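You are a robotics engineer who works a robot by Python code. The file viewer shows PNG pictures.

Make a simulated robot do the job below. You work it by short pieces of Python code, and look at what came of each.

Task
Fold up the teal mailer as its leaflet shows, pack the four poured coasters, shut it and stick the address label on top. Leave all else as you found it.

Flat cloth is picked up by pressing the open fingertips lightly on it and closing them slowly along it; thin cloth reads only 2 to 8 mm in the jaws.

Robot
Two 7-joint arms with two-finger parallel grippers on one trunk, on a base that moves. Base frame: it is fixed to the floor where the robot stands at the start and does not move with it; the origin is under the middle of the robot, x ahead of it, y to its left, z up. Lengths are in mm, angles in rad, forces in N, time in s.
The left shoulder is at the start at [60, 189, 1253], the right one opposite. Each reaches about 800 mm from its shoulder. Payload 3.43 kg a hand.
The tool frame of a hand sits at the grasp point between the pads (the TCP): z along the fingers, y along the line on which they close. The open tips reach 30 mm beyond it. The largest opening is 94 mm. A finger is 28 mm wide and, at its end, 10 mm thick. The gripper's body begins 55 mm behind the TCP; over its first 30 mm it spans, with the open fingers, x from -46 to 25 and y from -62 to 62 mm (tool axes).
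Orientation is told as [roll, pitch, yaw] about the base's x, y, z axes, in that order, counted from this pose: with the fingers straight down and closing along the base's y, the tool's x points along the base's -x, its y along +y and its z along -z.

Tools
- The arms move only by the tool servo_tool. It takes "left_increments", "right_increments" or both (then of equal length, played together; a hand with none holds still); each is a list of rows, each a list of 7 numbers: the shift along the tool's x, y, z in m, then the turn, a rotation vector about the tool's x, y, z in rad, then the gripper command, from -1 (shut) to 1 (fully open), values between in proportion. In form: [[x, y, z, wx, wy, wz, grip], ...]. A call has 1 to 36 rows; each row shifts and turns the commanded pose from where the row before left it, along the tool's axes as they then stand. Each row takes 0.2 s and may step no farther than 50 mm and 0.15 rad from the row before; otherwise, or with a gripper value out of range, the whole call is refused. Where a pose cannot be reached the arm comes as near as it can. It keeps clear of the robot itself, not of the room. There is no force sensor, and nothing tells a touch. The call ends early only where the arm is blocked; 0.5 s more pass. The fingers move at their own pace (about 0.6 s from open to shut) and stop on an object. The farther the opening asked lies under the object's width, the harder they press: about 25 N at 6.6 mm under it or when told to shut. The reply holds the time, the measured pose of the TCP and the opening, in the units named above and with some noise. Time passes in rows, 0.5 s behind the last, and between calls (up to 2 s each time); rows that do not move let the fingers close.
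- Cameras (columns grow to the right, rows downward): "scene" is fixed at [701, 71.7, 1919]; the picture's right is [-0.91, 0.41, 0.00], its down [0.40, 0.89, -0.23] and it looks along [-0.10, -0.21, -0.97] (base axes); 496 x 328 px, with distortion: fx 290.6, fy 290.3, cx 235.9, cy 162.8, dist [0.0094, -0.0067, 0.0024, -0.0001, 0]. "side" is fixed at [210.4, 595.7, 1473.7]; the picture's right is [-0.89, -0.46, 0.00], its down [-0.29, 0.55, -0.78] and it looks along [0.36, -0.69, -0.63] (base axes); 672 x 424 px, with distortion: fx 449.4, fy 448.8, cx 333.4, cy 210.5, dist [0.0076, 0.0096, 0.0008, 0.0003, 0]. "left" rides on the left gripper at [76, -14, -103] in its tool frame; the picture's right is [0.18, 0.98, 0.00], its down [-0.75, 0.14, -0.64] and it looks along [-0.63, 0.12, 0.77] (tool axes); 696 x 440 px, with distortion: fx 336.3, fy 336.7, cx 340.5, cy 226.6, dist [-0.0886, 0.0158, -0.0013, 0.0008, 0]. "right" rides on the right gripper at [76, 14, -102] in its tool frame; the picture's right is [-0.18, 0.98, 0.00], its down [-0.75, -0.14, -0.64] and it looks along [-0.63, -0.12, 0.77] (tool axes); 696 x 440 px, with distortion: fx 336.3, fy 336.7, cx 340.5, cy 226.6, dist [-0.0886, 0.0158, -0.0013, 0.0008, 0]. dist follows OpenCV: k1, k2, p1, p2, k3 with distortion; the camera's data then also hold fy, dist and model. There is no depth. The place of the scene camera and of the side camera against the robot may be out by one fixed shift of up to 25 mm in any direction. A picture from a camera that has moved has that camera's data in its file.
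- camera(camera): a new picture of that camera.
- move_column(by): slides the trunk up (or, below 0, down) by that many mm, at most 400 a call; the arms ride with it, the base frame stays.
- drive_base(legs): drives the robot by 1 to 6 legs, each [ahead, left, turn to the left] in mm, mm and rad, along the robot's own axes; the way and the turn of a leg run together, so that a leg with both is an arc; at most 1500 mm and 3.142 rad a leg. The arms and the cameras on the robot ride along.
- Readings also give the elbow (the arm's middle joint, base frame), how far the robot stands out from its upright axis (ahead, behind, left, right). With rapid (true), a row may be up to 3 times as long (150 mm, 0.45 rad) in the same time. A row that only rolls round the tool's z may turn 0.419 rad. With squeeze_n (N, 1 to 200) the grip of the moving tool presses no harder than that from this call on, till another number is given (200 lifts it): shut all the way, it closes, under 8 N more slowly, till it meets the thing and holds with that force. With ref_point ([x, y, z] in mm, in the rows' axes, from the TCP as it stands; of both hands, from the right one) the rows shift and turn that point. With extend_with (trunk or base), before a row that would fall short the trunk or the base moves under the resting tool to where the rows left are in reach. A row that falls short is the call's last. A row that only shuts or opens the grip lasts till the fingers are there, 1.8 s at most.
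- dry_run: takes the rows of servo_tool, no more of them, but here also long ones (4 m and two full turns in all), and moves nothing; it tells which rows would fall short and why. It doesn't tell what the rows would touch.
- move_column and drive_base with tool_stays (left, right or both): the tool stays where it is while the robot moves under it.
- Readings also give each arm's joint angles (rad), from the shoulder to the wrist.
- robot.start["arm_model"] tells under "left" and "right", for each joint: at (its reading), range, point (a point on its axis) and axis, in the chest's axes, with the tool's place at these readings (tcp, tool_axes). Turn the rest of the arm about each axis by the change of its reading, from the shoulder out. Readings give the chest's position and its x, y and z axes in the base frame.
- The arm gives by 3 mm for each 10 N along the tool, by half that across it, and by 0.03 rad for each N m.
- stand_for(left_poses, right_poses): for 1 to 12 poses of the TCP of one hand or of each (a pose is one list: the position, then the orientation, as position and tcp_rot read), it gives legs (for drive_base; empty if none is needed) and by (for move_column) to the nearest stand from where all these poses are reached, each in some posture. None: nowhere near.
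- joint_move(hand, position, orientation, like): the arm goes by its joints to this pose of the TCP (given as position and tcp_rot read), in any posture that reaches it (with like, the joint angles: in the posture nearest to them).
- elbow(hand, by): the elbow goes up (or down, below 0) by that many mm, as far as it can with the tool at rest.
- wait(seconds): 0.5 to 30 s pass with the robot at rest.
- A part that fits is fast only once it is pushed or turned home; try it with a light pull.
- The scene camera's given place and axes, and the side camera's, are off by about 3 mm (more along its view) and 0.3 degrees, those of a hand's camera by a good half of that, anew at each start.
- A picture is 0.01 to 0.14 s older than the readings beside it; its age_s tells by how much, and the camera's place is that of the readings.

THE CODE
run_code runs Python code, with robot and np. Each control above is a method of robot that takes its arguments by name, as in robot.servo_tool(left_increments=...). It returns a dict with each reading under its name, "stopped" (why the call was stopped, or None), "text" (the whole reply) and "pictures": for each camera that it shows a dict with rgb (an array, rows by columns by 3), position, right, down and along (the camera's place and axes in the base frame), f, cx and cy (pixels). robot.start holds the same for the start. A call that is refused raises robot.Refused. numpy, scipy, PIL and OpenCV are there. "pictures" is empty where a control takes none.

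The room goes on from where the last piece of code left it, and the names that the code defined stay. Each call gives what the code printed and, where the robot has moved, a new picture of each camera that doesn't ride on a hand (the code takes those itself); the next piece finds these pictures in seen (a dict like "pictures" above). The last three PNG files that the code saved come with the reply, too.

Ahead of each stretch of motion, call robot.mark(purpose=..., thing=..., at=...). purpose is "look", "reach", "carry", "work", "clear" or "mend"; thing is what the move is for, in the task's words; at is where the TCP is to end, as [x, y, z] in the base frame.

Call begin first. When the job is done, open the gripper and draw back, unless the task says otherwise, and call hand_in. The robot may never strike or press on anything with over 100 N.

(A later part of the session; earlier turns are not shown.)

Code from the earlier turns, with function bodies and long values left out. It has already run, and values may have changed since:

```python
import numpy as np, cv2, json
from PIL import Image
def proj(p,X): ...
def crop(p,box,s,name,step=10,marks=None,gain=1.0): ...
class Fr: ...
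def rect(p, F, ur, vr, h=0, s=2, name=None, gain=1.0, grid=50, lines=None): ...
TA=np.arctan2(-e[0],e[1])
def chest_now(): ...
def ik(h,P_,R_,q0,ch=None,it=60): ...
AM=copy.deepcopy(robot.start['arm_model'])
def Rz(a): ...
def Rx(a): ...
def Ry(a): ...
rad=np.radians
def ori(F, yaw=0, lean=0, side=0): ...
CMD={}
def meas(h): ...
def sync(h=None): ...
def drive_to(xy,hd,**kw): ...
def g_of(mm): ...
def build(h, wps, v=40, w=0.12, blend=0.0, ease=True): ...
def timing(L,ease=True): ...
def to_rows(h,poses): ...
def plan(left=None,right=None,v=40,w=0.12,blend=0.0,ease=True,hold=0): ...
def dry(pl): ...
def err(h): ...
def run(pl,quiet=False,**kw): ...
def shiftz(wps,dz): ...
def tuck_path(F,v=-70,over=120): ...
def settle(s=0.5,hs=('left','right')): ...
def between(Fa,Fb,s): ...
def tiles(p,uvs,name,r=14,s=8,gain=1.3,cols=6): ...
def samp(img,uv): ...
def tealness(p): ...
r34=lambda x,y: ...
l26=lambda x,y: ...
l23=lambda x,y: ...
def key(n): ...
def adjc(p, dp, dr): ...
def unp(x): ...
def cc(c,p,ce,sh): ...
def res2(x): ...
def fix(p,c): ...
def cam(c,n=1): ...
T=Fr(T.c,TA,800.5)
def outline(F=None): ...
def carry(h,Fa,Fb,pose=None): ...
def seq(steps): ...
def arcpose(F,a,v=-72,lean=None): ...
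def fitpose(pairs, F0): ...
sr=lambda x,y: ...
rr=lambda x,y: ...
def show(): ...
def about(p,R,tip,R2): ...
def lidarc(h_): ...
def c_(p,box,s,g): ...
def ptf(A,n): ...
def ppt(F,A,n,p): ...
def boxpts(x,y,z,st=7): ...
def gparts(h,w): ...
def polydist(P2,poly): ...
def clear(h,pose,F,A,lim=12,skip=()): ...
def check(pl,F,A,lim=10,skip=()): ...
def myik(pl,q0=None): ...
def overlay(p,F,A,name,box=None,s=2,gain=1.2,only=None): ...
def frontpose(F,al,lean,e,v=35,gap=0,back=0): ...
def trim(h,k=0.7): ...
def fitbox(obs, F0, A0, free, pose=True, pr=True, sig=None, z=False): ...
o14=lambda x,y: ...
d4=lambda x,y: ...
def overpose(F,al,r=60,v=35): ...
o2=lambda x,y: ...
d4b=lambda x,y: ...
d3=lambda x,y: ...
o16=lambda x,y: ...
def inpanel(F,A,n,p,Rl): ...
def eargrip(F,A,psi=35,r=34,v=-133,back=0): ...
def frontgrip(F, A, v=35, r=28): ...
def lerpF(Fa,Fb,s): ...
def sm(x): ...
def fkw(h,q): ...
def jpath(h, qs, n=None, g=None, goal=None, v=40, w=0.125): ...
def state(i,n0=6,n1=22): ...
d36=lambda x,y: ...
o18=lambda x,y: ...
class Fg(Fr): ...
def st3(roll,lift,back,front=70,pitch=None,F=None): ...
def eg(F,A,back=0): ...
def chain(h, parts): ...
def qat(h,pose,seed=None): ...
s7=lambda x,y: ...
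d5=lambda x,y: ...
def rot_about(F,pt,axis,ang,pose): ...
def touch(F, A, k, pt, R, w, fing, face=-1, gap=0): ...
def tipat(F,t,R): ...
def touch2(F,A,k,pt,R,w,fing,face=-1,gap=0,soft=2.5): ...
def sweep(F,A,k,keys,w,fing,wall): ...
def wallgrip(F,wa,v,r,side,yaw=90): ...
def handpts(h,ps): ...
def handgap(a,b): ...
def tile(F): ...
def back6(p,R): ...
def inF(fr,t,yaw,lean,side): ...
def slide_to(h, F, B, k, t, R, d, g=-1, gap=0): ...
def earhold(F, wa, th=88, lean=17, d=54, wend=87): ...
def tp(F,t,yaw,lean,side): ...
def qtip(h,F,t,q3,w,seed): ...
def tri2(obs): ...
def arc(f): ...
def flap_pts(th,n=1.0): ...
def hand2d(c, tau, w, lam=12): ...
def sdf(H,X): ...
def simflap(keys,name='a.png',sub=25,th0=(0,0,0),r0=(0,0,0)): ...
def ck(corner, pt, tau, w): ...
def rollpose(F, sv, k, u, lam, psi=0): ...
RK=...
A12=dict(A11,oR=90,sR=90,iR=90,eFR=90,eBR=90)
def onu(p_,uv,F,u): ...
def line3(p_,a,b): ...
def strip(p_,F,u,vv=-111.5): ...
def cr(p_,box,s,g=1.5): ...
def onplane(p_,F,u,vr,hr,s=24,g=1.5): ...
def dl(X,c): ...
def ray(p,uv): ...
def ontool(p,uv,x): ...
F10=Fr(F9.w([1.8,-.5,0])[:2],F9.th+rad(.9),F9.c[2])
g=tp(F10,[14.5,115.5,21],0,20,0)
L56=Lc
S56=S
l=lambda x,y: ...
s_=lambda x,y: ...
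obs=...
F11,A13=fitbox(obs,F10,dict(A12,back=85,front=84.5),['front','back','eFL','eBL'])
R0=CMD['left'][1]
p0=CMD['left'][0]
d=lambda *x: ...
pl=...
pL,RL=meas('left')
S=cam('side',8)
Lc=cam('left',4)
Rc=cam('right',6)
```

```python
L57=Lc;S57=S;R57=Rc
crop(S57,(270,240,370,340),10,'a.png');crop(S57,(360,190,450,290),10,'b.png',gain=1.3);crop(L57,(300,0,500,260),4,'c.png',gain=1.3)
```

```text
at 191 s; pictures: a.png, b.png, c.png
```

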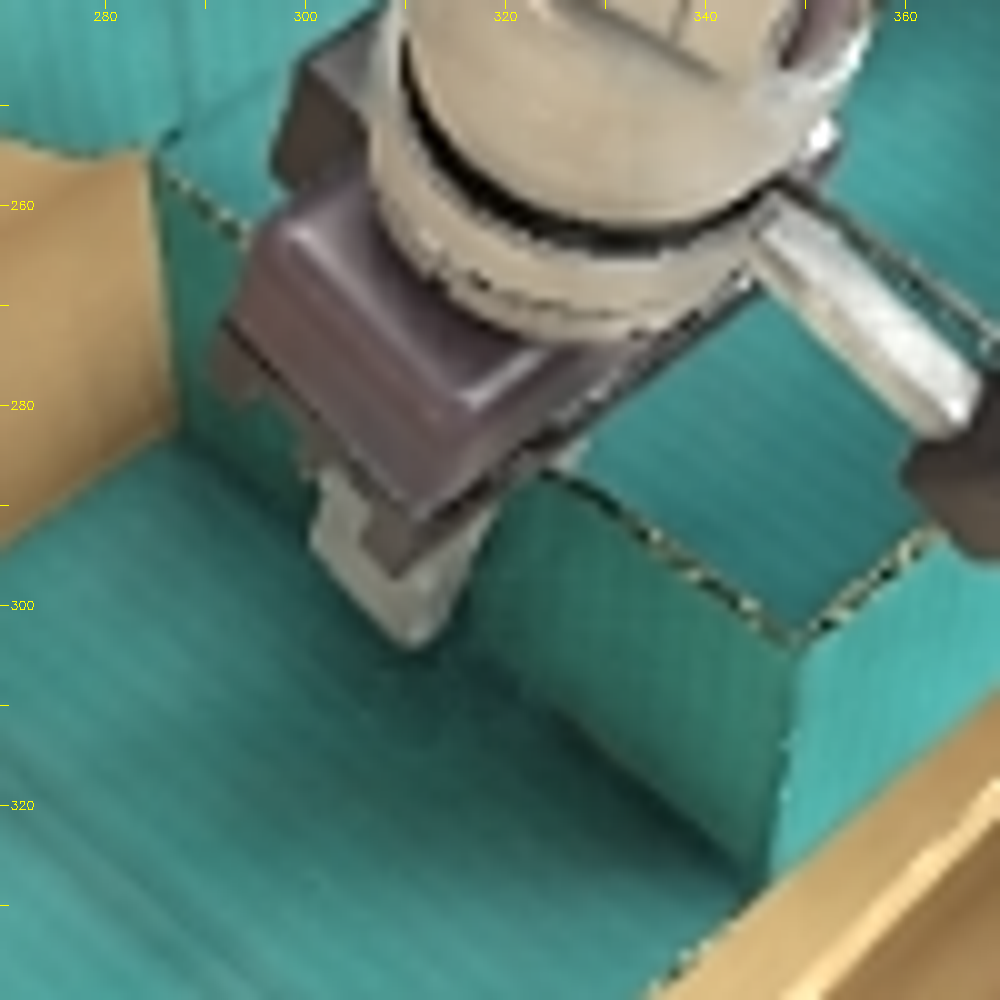

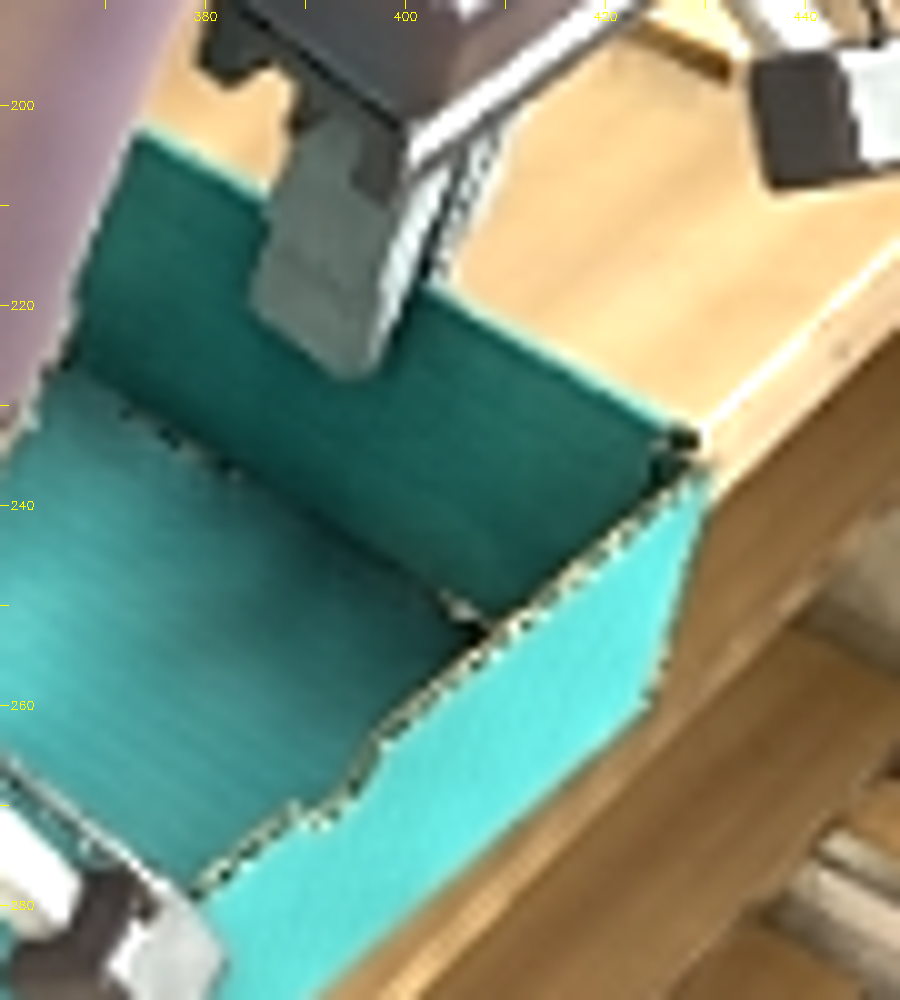

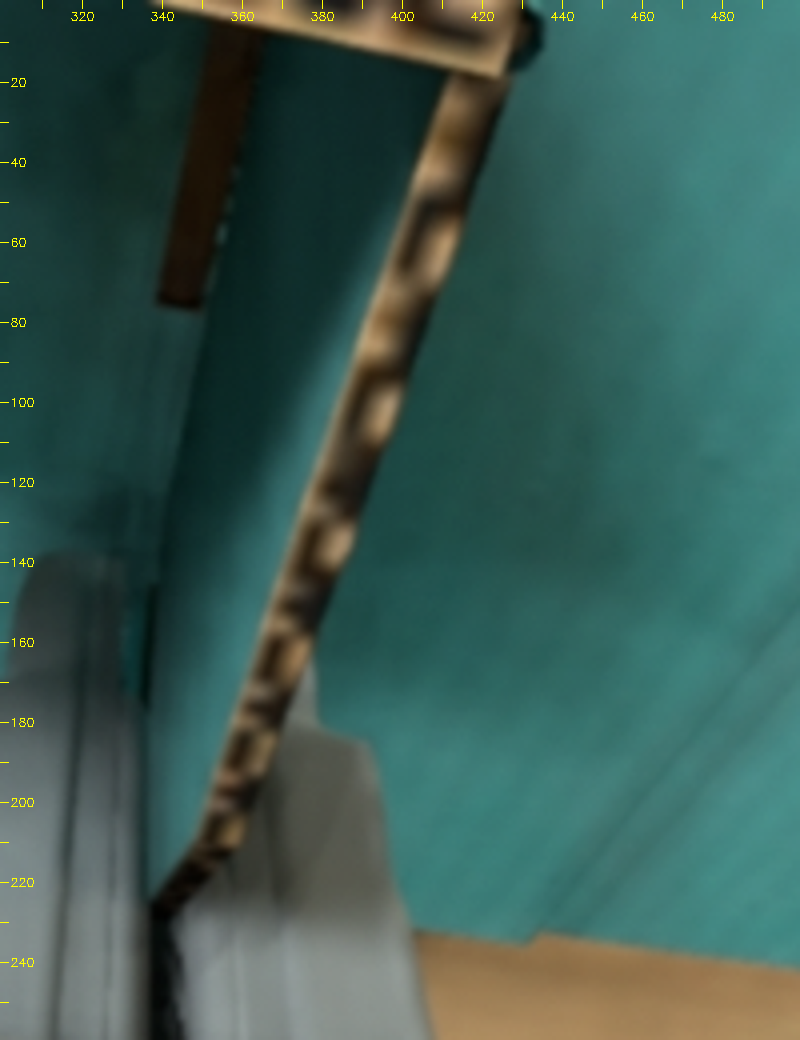

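```python
l=lambda x,y:np.array([300+x/4-.5,y/4-.5]);s_=lambda x,y:np.array([270+x/10-.5,240+y/10-.5]);s2=lambda x,y:np.array([360+x/10-.5,190+y/10-.5])
obs=[(L57,'floor',(-24.5,111.75),l(180,308)),(L57,'oL',(78,190.3),l(535,935)),
(L57,'eFL',(-133.3,185),l(160,910)),(L57,'eFL',(-143.9,161),l(222,845)),(L57,'front',(-149.7,114),l(500,35)),
(S57,'front',(-149.7,114),s_(795,642)),(S57,'floor',(-76.3,114),s_(765,885)),(S57,'back',(149,114),s_(155,157)),(S57,'floor',(76.3,114),s_(180,432)),
(S57,'front',(-149.7,-114),s2(700,465)),(S57,'floor',(-76.3,-117),s2(650,705)),(R57,'floor',(-24.5,-110),proj(R57,F11.w(np.array([[-20.5,-110,0]])))[0])]
F12,A14=fitbox(obs,F11,dict(A13),['front','back','eFL'])
overlay(S57,F12,A14,'s.png',(220,90,460,400),4);
```

```text
shift [3.9 0.1 0. ] turn 0.05 {'front': 84.6, 'back': 89.0, 'eFL': 88.9} res [ 2.8 -1.6 -0.1  1.6  0.6  6.2 -1.  -0.3  0.   0.1  1.5 -1.1  0.7 -0.1  0.2 -0.3  0.8 -0.3  1.1 -0.8 -0.7 -0.2  0.2 -0.1] T [  45.5 -330.     1.9] -3.0
at 191 s; pictures: s.png
```

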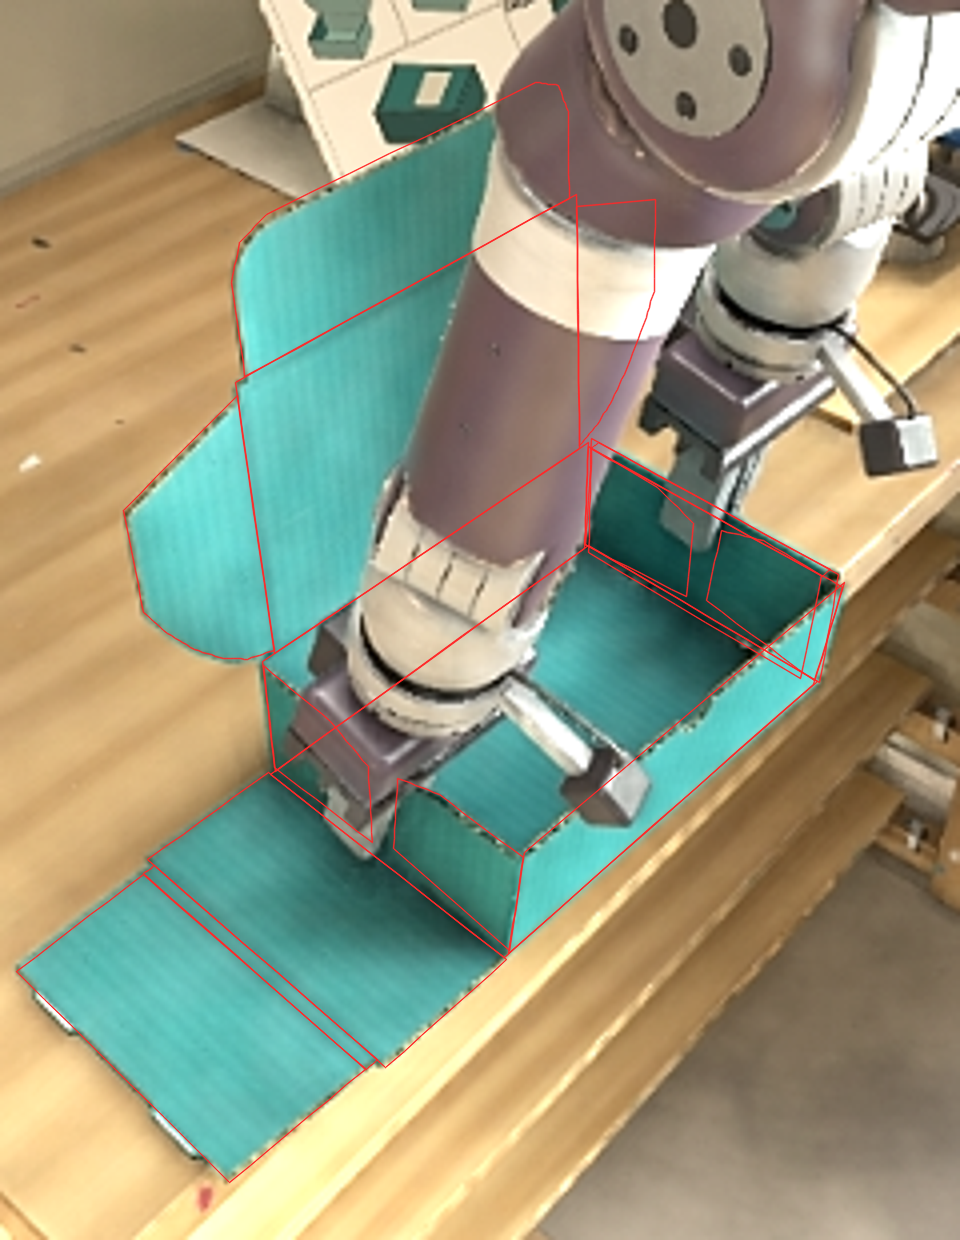

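```python
R0=CMD['left'][1];p0=CMD['left'][0];d=lambda *x:p0+F12.R@np.array(x,float)
pl={'left':[(d(0,0,0),R0,g_of(4.5)),(d(.5,0,-1.5),R0,g_of(4.5)),(d(1,0,-3),R0,g_of(4.5))]}
robot.mark(purpose='work',thing='front wall of the teal mailer (stand it upright by its ear)',at=pl['left'][-1][0].tolist())
run(pl,squeeze_n=4)
pL,RL=meas('left');print('now',F12.l(pL+RL[:,2]*29.5))
S=S58=cam('side',8);overlay(S,F12,A14,'s.png',(220,190,440,400),5)
Lc=L58=cam('left',4);overlay(Lc,F12,A14,'l.png',(200,0,500,300),3,only=['eFL','eBL','floor'])
Rc=R58=cam('right',6);rect(Rc,F12,(-70,20),(-140,-100),0,10,'b.png',gain=2.2,grid=10);print(F12.l(Rc['position']))
```

```text
left err [ 2.8 -2.2  4.6] [ 5.9 29.6  0.2] open 7.2 q [-0.18, 0.56, 1.59, 0.66, -1.11, 0.04, 1.24]
right err [-2.1  1.3 -1.2] [ 1.8  2.  -3.4] open 7.9 q [-0.28, 1.0, 0.27, 1.86, 0.48, -0.2, -0.15]
now [ 13.3 116.1  12.3]
[-99.  -96.7 173.8]
at 192 s; pictures: scene, side, s.png, l.png, b.png
```

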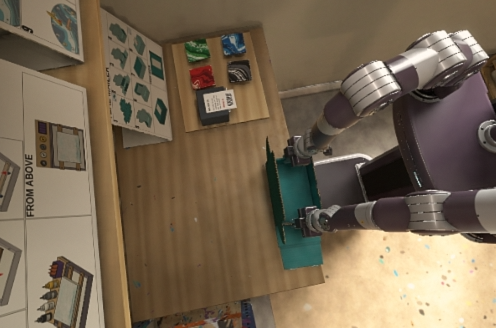

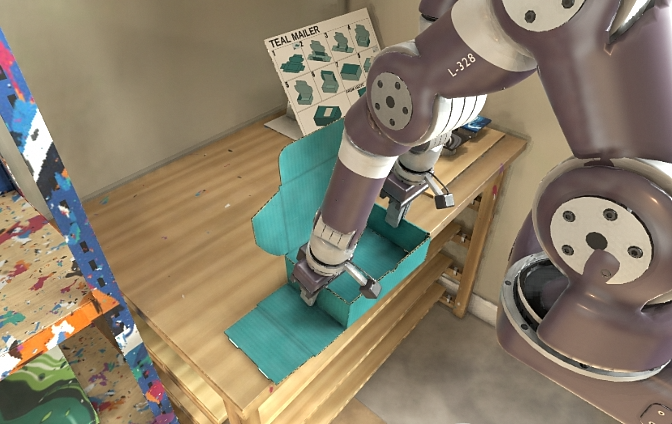

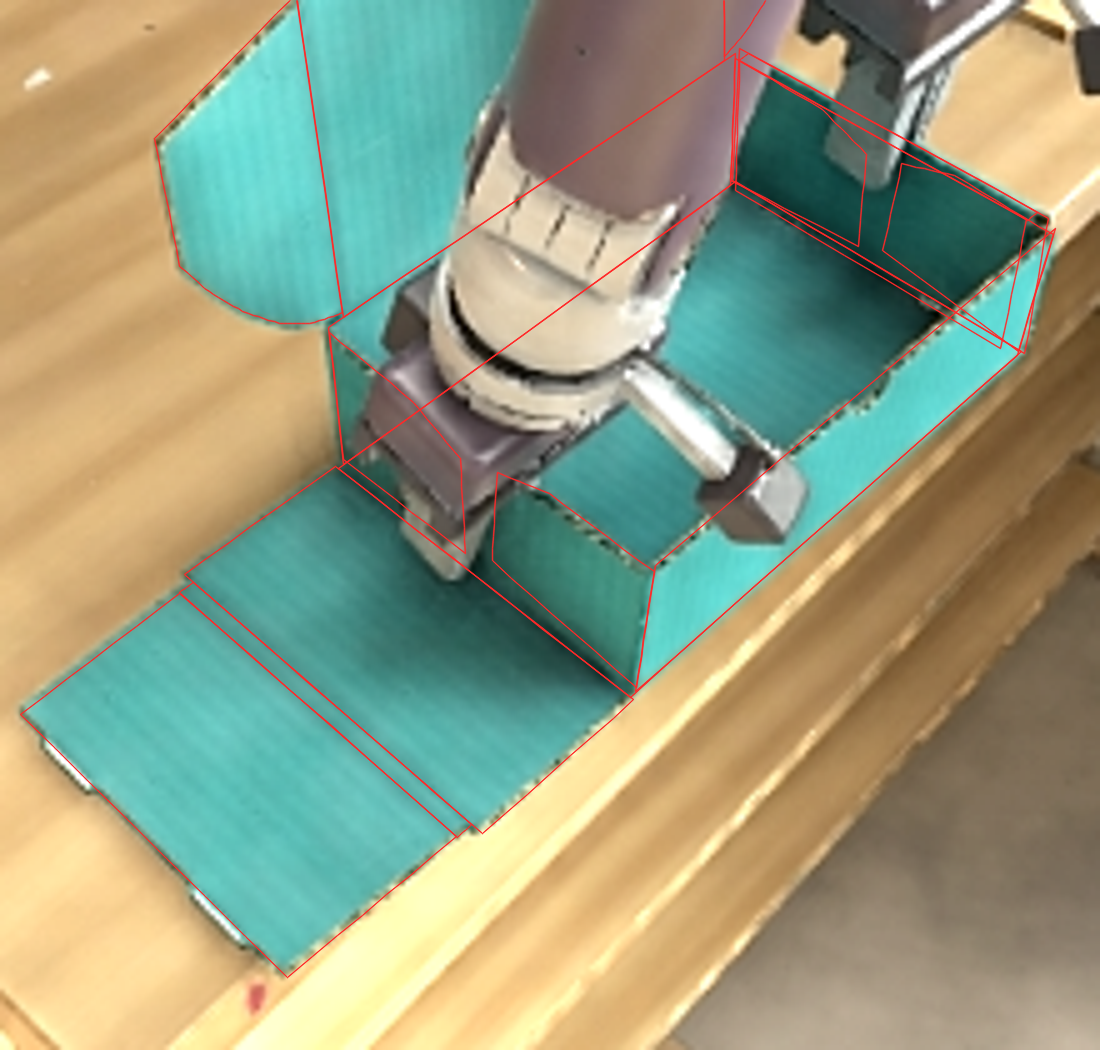

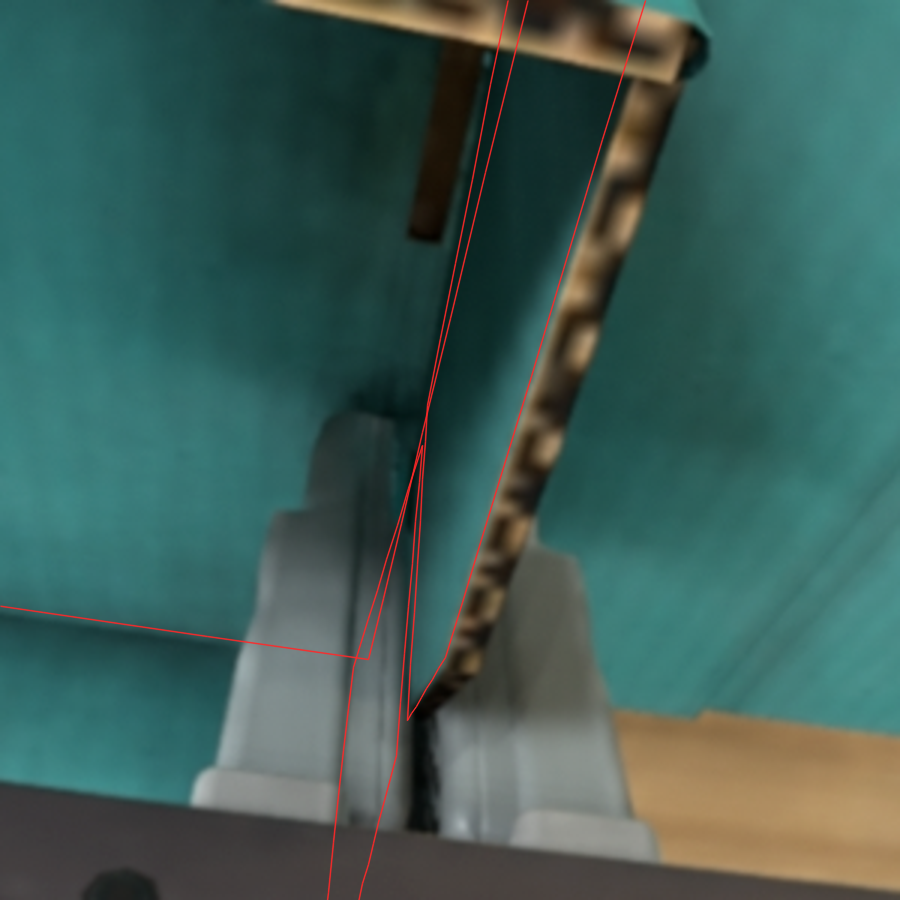

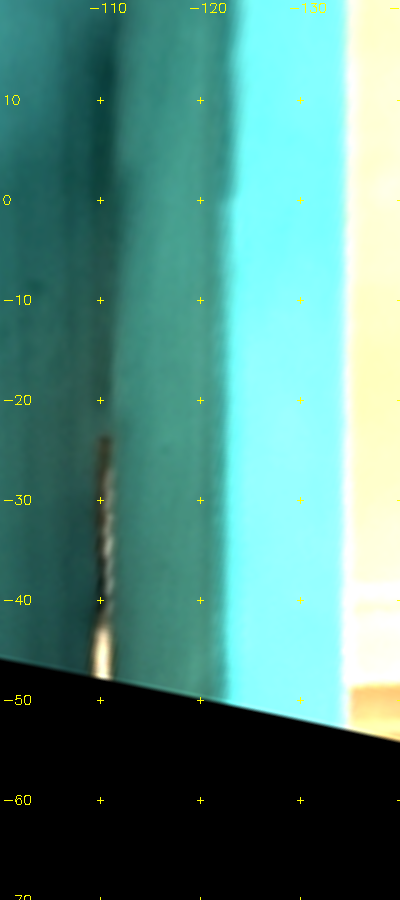

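```python
a=np.array(Image.fromarray(np.asarray(S57['rgb']).astype(np.uint8)).crop((310,270,370,340)).resize((600,700),Image.BICUBIC));b=np.array(Image.fromarray(np.asarray(S58['rgb']).astype(np.uint8)).crop((310,270,370,340)).resize((600,700),Image.BICUBIC))
c=np.array(Image.fromarray(np.asarray(S57['rgb']).astype(np.uint8)).crop((385,210,445,280)).resize((600,700),Image.BICUBIC));d_=np.array(Image.fromarray(np.asarray(S58['rgb']).astype(np.uint8)).crop((385,210,445,280)).resize((600,700),Image.BICUBIC))
Image.fromarray(np.vstack([np.hstack([a,b]),np.hstack([c,d_])])).save('a.png')
l=lambda x,y:np.array([200+x/3-.5,y/3-.5])
for P_,o in ((L58,[('floor',(-24.5,111.75),(425,238)),('oL',(78,190.3),(700,716)),('eFL',(-133.3,185),(420,712)),('eFL',(-143.9,161),(466,668)),('front',(-149.7,114),(680,55)),('floor',((76.3,60),(76.3,100)),(100,622))]),
          (L57,[('floor',(-24.5,111.75),(435,231)),('oL',(78,190.3),(701,701)),('eFL',(-133.3,185),(420,682)),('eFL',(-143.9,161),(466,634)),('front',(-149.7,114),(675,26)),('floor',((76.3,60),(76.3,100)),(100,614))])):
    fitbox([(P_,k,pt,l(*uv)) for k,pt,uv in o],F12,A14,['front','eFL'],sig=3)
```

```text
shift [0.4 0.8 0. ] turn -0.33 {'front': 84.9, 'eFL': 88.2} res [ 3.8 -1.7 -0.5 -0.4  0.7  4.9 -1.1 -0.2 -0.1  0.1 -0.2] T [  45.9 -329.2    1.9] -3.3
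shift [ 0.  -0.1  0. ] turn -0.02 {'front': 84.5, 'eFL': 88.9} res [ 2.7 -1.5 -0.2  1.8  0.5  6.6 -0.9 -0.3 -0.1  0.   0.7] T [  45.5 -330.     1.9] -3.0
at 192 s; pictures: a.png
```

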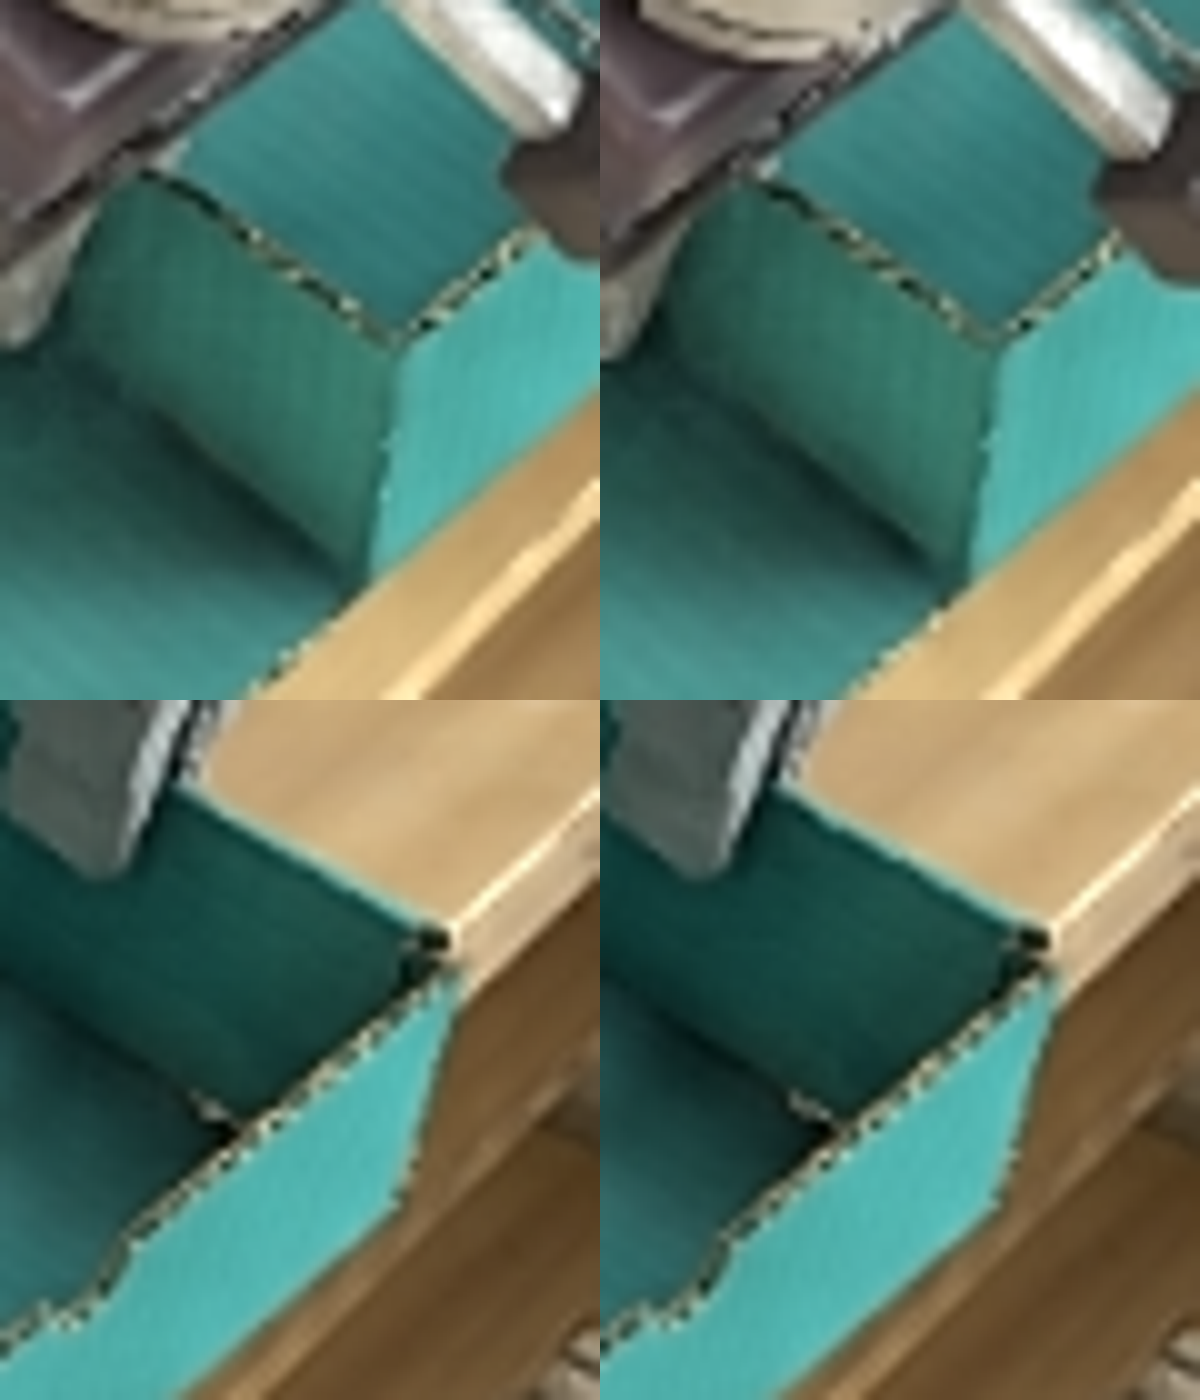

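```python
p0,R0=CMD['right'];pm,Rm=meas('right');print(F12.l(pm+Rm@np.array([14,0,29.5])))
g=(p0+np.array([0,0,-18.]),R0,-1)
robot.mark(purpose='work',thing='right side wall of the teal mailer (press its top down)',at=g[0].tolist())
run(plan(right=[g],v=5,w=.05),squeeze_n=12)
Rc=R59=cam('right',8);print(F12.l(Rc['position']))
a=rect(R58,F12,(-60,20),(-140,-100),0,10,None,gain=2.0,grid=10);b=rect(Rc,F12,(-60,20),(-140,-100),0,10,None,gain=2.0,grid=10);Image.fromarray(np.hstack([a,b])).save('b.png')
crop(Rc,(270,0,400,230),5,'a.png',gain=2.0)
crop(cam('side',8),(360,190,450,270),12,'c.png',gain=1.5)
```

```text
[  -9.7 -116.1   55.9]
left err [ 2.7 -2.3  4.2] [10.4 28.3  0.9] open 7.2 q [-0.18, 0.57, 1.59, 0.65, -1.11, 0.04, 1.24]
right err [-1.3  1.   9.3] [ 2.9 -4.6 -7.7] open 9.1 q [-0.28, 1.02, 0.29, 1.83, 0.45, -0.21, -0.12]
[-98.6 -95.7 163.3]
at 194 s; pictures: scene, side, b.png, a.png, c.png
```

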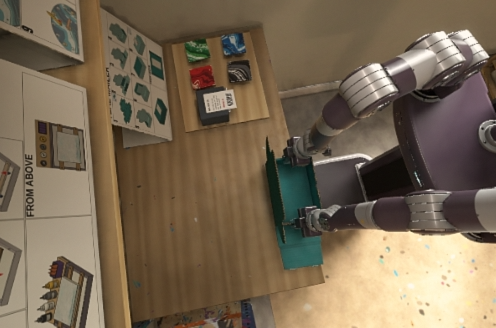

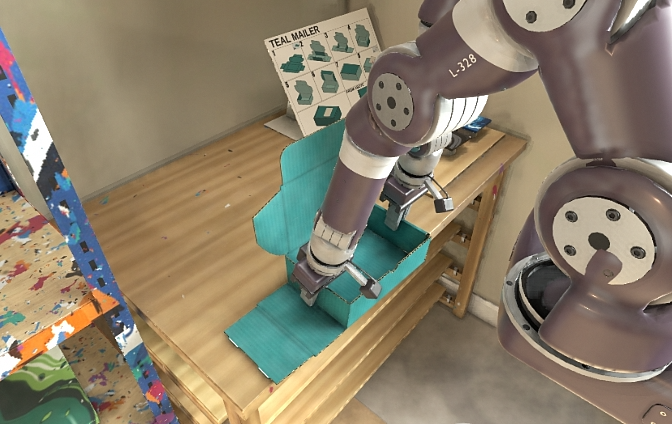

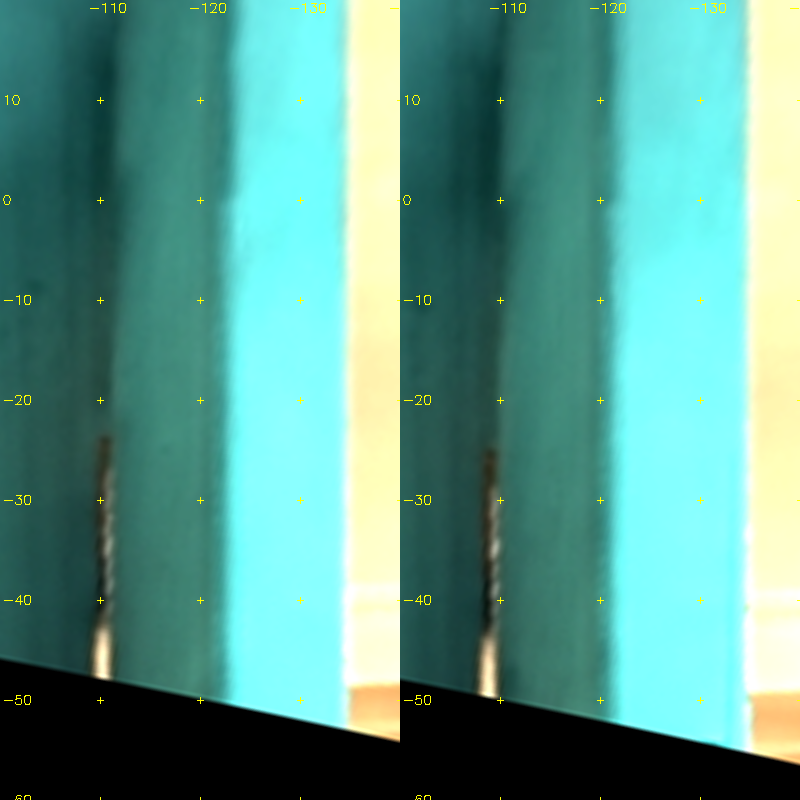

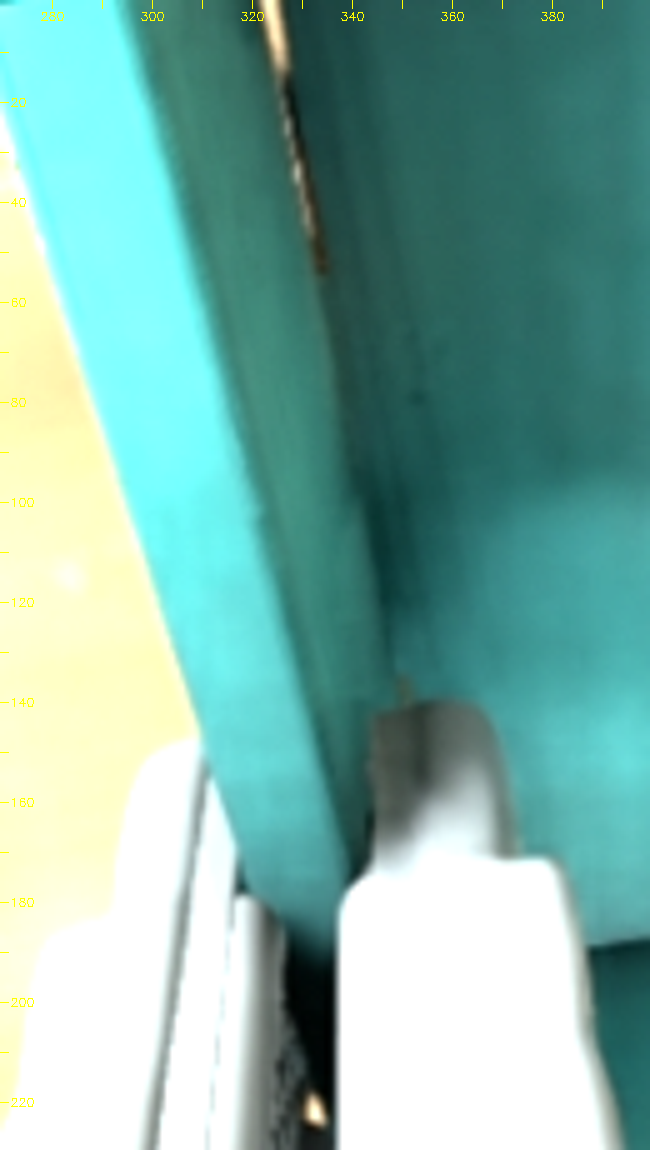

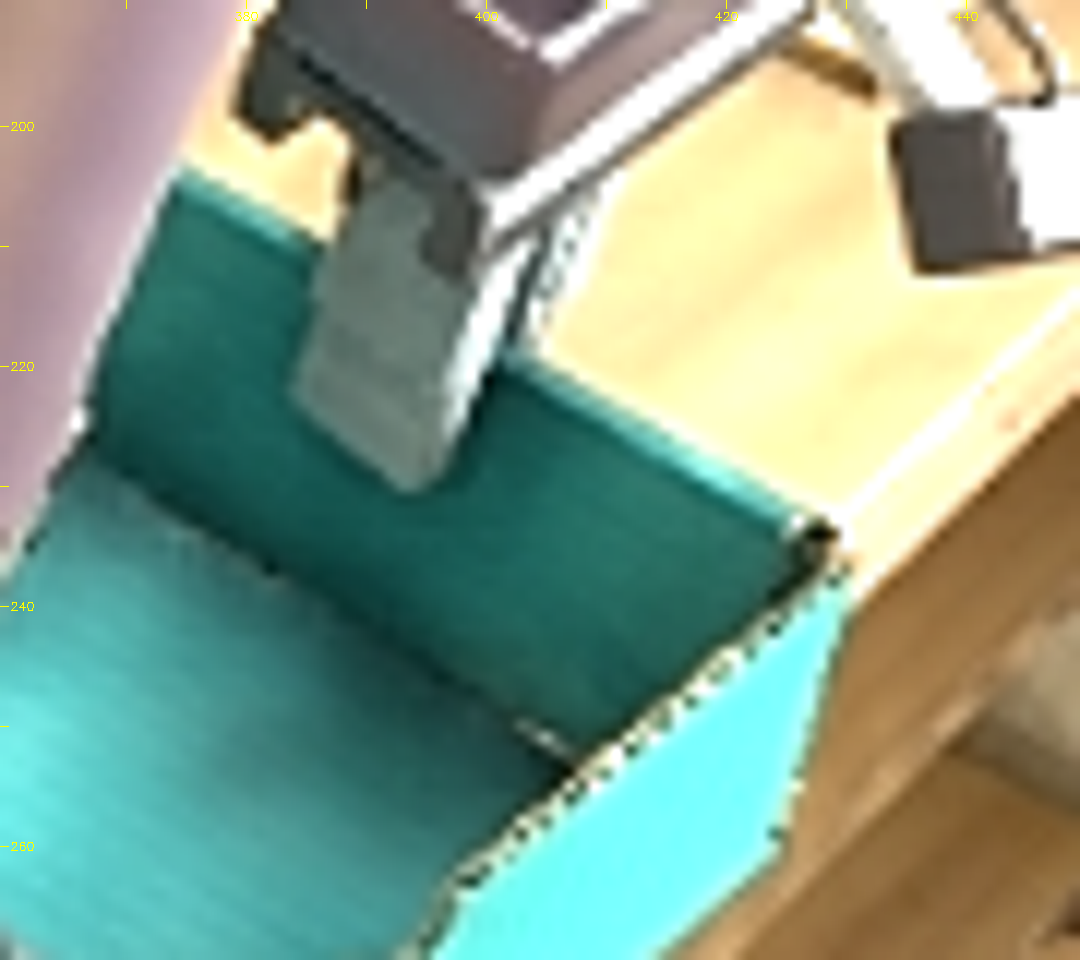

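```python
p0,R0=CMD['right']
g=rot_about(F12,[0,-114,72],[1,0,0],-1.0,(p0+np.array([0,0,-5.]),R0))
robot.mark(purpose='work',thing='right side wall of the teal mailer (press home, then try whether the tabs hold)',at=g[0].tolist())
run({'right':[((p0+g[0])/2,R0,-1),(g[0],g[1],-1),(g[0],g[1],-1)]})
R60=cam('right',6);print(F12.l(R60['position']))
g2=(p0+np.array([0,0,8.]),R0,g_of(22))
run({'right':[g2,g2]},squeeze_n=200)
Rc=R61=cam('right',6);print(F12.l(Rc['position']))
a=rect(R60,F12,(-60,20),(-140,-100),0,10,None,gain=2.0,grid=10);b=rect(Rc,F12,(-60,20),(-140,-100),0,10,None,gain=2.0,grid=10);Image.fromarray(np.hstack([a,b])).save('b.png')
crop(Rc,(270,0,400,230),5,'a.png',gain=2.0)
crop(cam('side',8),(360,190,450,270),12,'c.png',gain=1.5)
```

```text
left err [ 2.3 -2.7  4.7] [ 9.8 26.4  0.9] open 7.2 q [-0.18, 0.57, 1.59, 0.65, -1.11, 0.04, 1.24]
right err [-1.2  1.3 14. ] [10.  -7.8 -4.8] open 9.2 q [-0.28, 1.03, 0.27, 1.83, 0.51, -0.21, -0.18]
[-99.6 -95.9 163.4]
left err [ 0.5 -2.4  4.1] [10.7 29.2 -0.1] open 7.2 q [-0.18, 0.56, 1.6, 0.65, -1.11, 0.04, 1.24]
right err [-2.9  1.2  0.9] [ 2.  -4.4 -5.9] open 22.2 q [-0.28, 1.01, 0.3, 1.83, 0.44, -0.22, -0.12]
[-99.5 -97.2 163.2]
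at 196 s; pictures: scene, side, b.png, a.png, c.png
```

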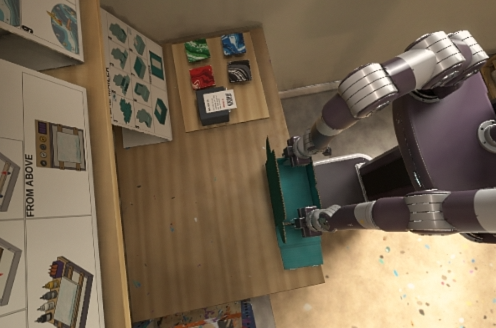

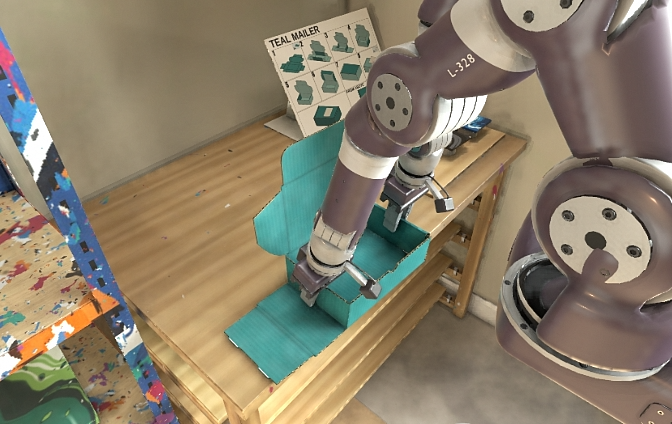

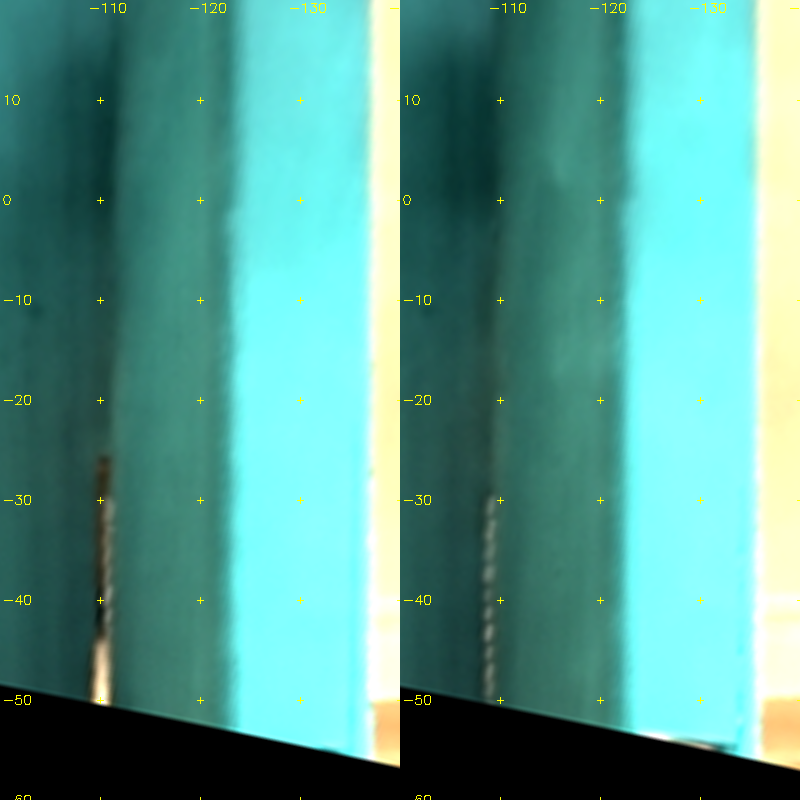

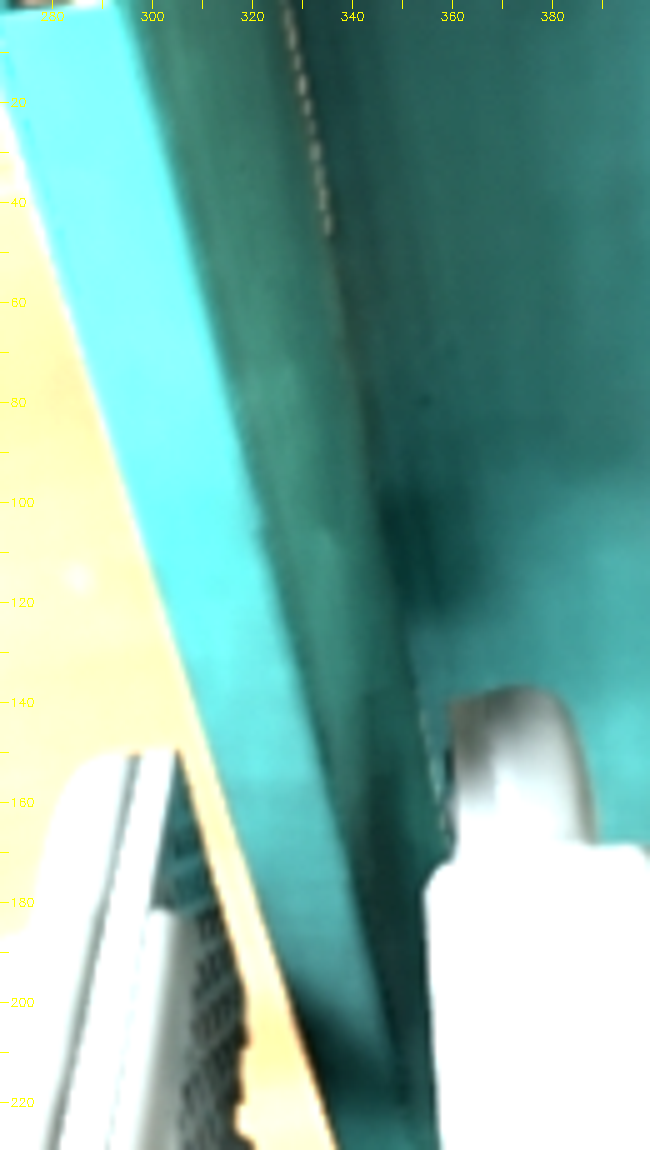

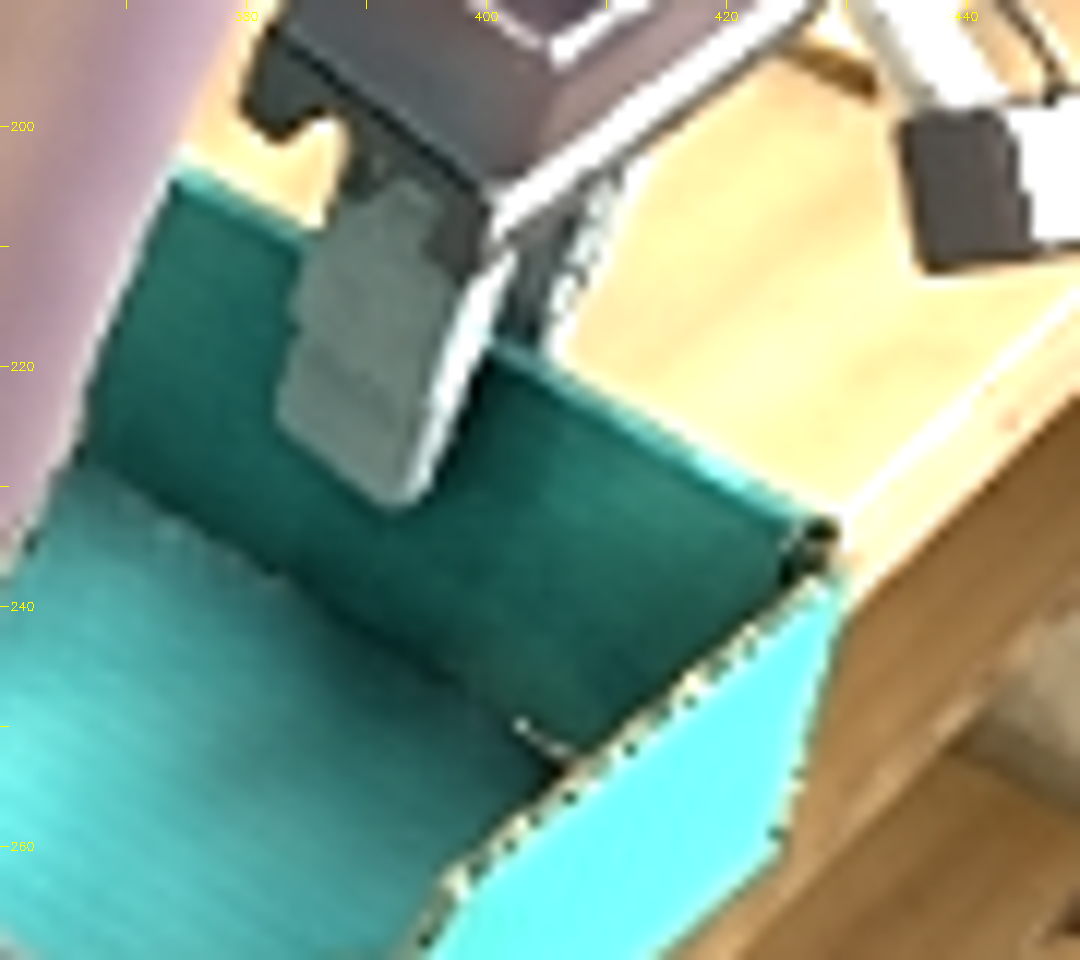

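```python
S=cam('side',8);overlay(S,F12,dict(A14,back=89.5,front=85.5),'s.png',(220,190,440,400),5)
piv=F12.w([3,-114,0]);dth=rad(3.2)
c=piv[:2]+Rz(dth)[:2,:2]@(F12.c[:2]-piv[:2])
F13=Fr(c,F12.th+dth,F12.c[2]);print(T.l(F13.c),np.degrees(F13.th-TA),'flap corner',T.l(F13.w([-74,248,0])))
RKL=[(k,u,l,p) for k,u,l,p in RK[:6]]+[(ck('Li',(8,95),47,46),2,9.5,0),(ck('Li',(20,93),48,50),3,10,0),(ck('Li',(21.5,86),48,50),3,10,0),(ck('Li',(21.5,73),42,39),3,10,0),(ck('Li',(21.5,61),30,34),3,11,0),(ck('Li',(17,55),13,27),3,12,0),((3.2,57,-1.8,16),3,12,0)]
PL=[rollpose(F13,1,*k) for k in RKL];preL=rollpose(F13,1,RK[0][0],-104,0,18)
for seed in ([-0.21,1.32,0.04,1.9,0.15,-0.5,0.03],[-.2,.8,1.,1.2,-1.2,-.8,1.2],[-.2,.8,1.,1.2,1.2,-.8,-1.2]):
    q=qat('left',preL,np.array(seed));print(q.round(2))
print(np.array(AM['left']['range']).round(2).tolist())
for q0 in (qat('left',preL,np.array([-0.21,1.32,0.04,1.9,0.15,-0.5,0.03])),):
    q=q0
    for P_ in PL:
        q=qat('left',P_,q);print(q.round(2).tolist())
```

```text
[  39.1 -330.     1.9] 0.1930277731812194 flap corner [-35.7 -82.2   1.9]
[ 0.9  1.7 -0.1  1.7 -2.  -0.8  1.4]
[ 0.9  1.3  0.7  1.1 -2.1 -0.8  1.6]
[ 0.9  1.2  1.2  0.6  0.9  0.9 -1.4]
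[[-2.25, 2.25], [-0.31, 2.71], [-0.45, 1.66], [0.03, 2.57], [-2.86, 2.86], [-2.01, 0.96], [-3.0, 3.0]]
[0.76, 1.74, -0.14, 1.57, -1.99, -0.8, 1.54]
[0.74, 1.61, -0.13, 1.71, -1.96, -0.79, 1.51]
[0.64, 1.52, -0.14, 1.78, -1.96, -0.8, 1.5]
[0.55, 1.48, -0.16, 1.79, -1.97, -0.83, 1.51]
[0.47, 1.42, -0.16, 1.85, -1.86, -0.81, 1.47]
[0.38, 1.38, -0.14, 1.91, -1.71, -0.8, 1.4]
[0.35, 1.38, -0.13, 1.92, -1.66, -0.84, 1.39]
[0.32, 1.39, -0.13, 1.92, -1.62, -0.85, 1.36]
[0.32, 1.41, -0.13, 1.9, -1.61, -0.85, 1.35]
[0.26, 1.38, -0.12, 1.94, -1.5, -0.76, 1.29]
[0.15, 1.3, -0.09, 2.03, -1.21, -0.59, 1.1]
[-0.04, 1.2, -0.05, 2.09, -0.62, -0.38, 0.68]
[-0.22, 1.15, -0.02, 2.06, 0.29, -0.26, -0.06]
at 196 s; pictures: s.png
```

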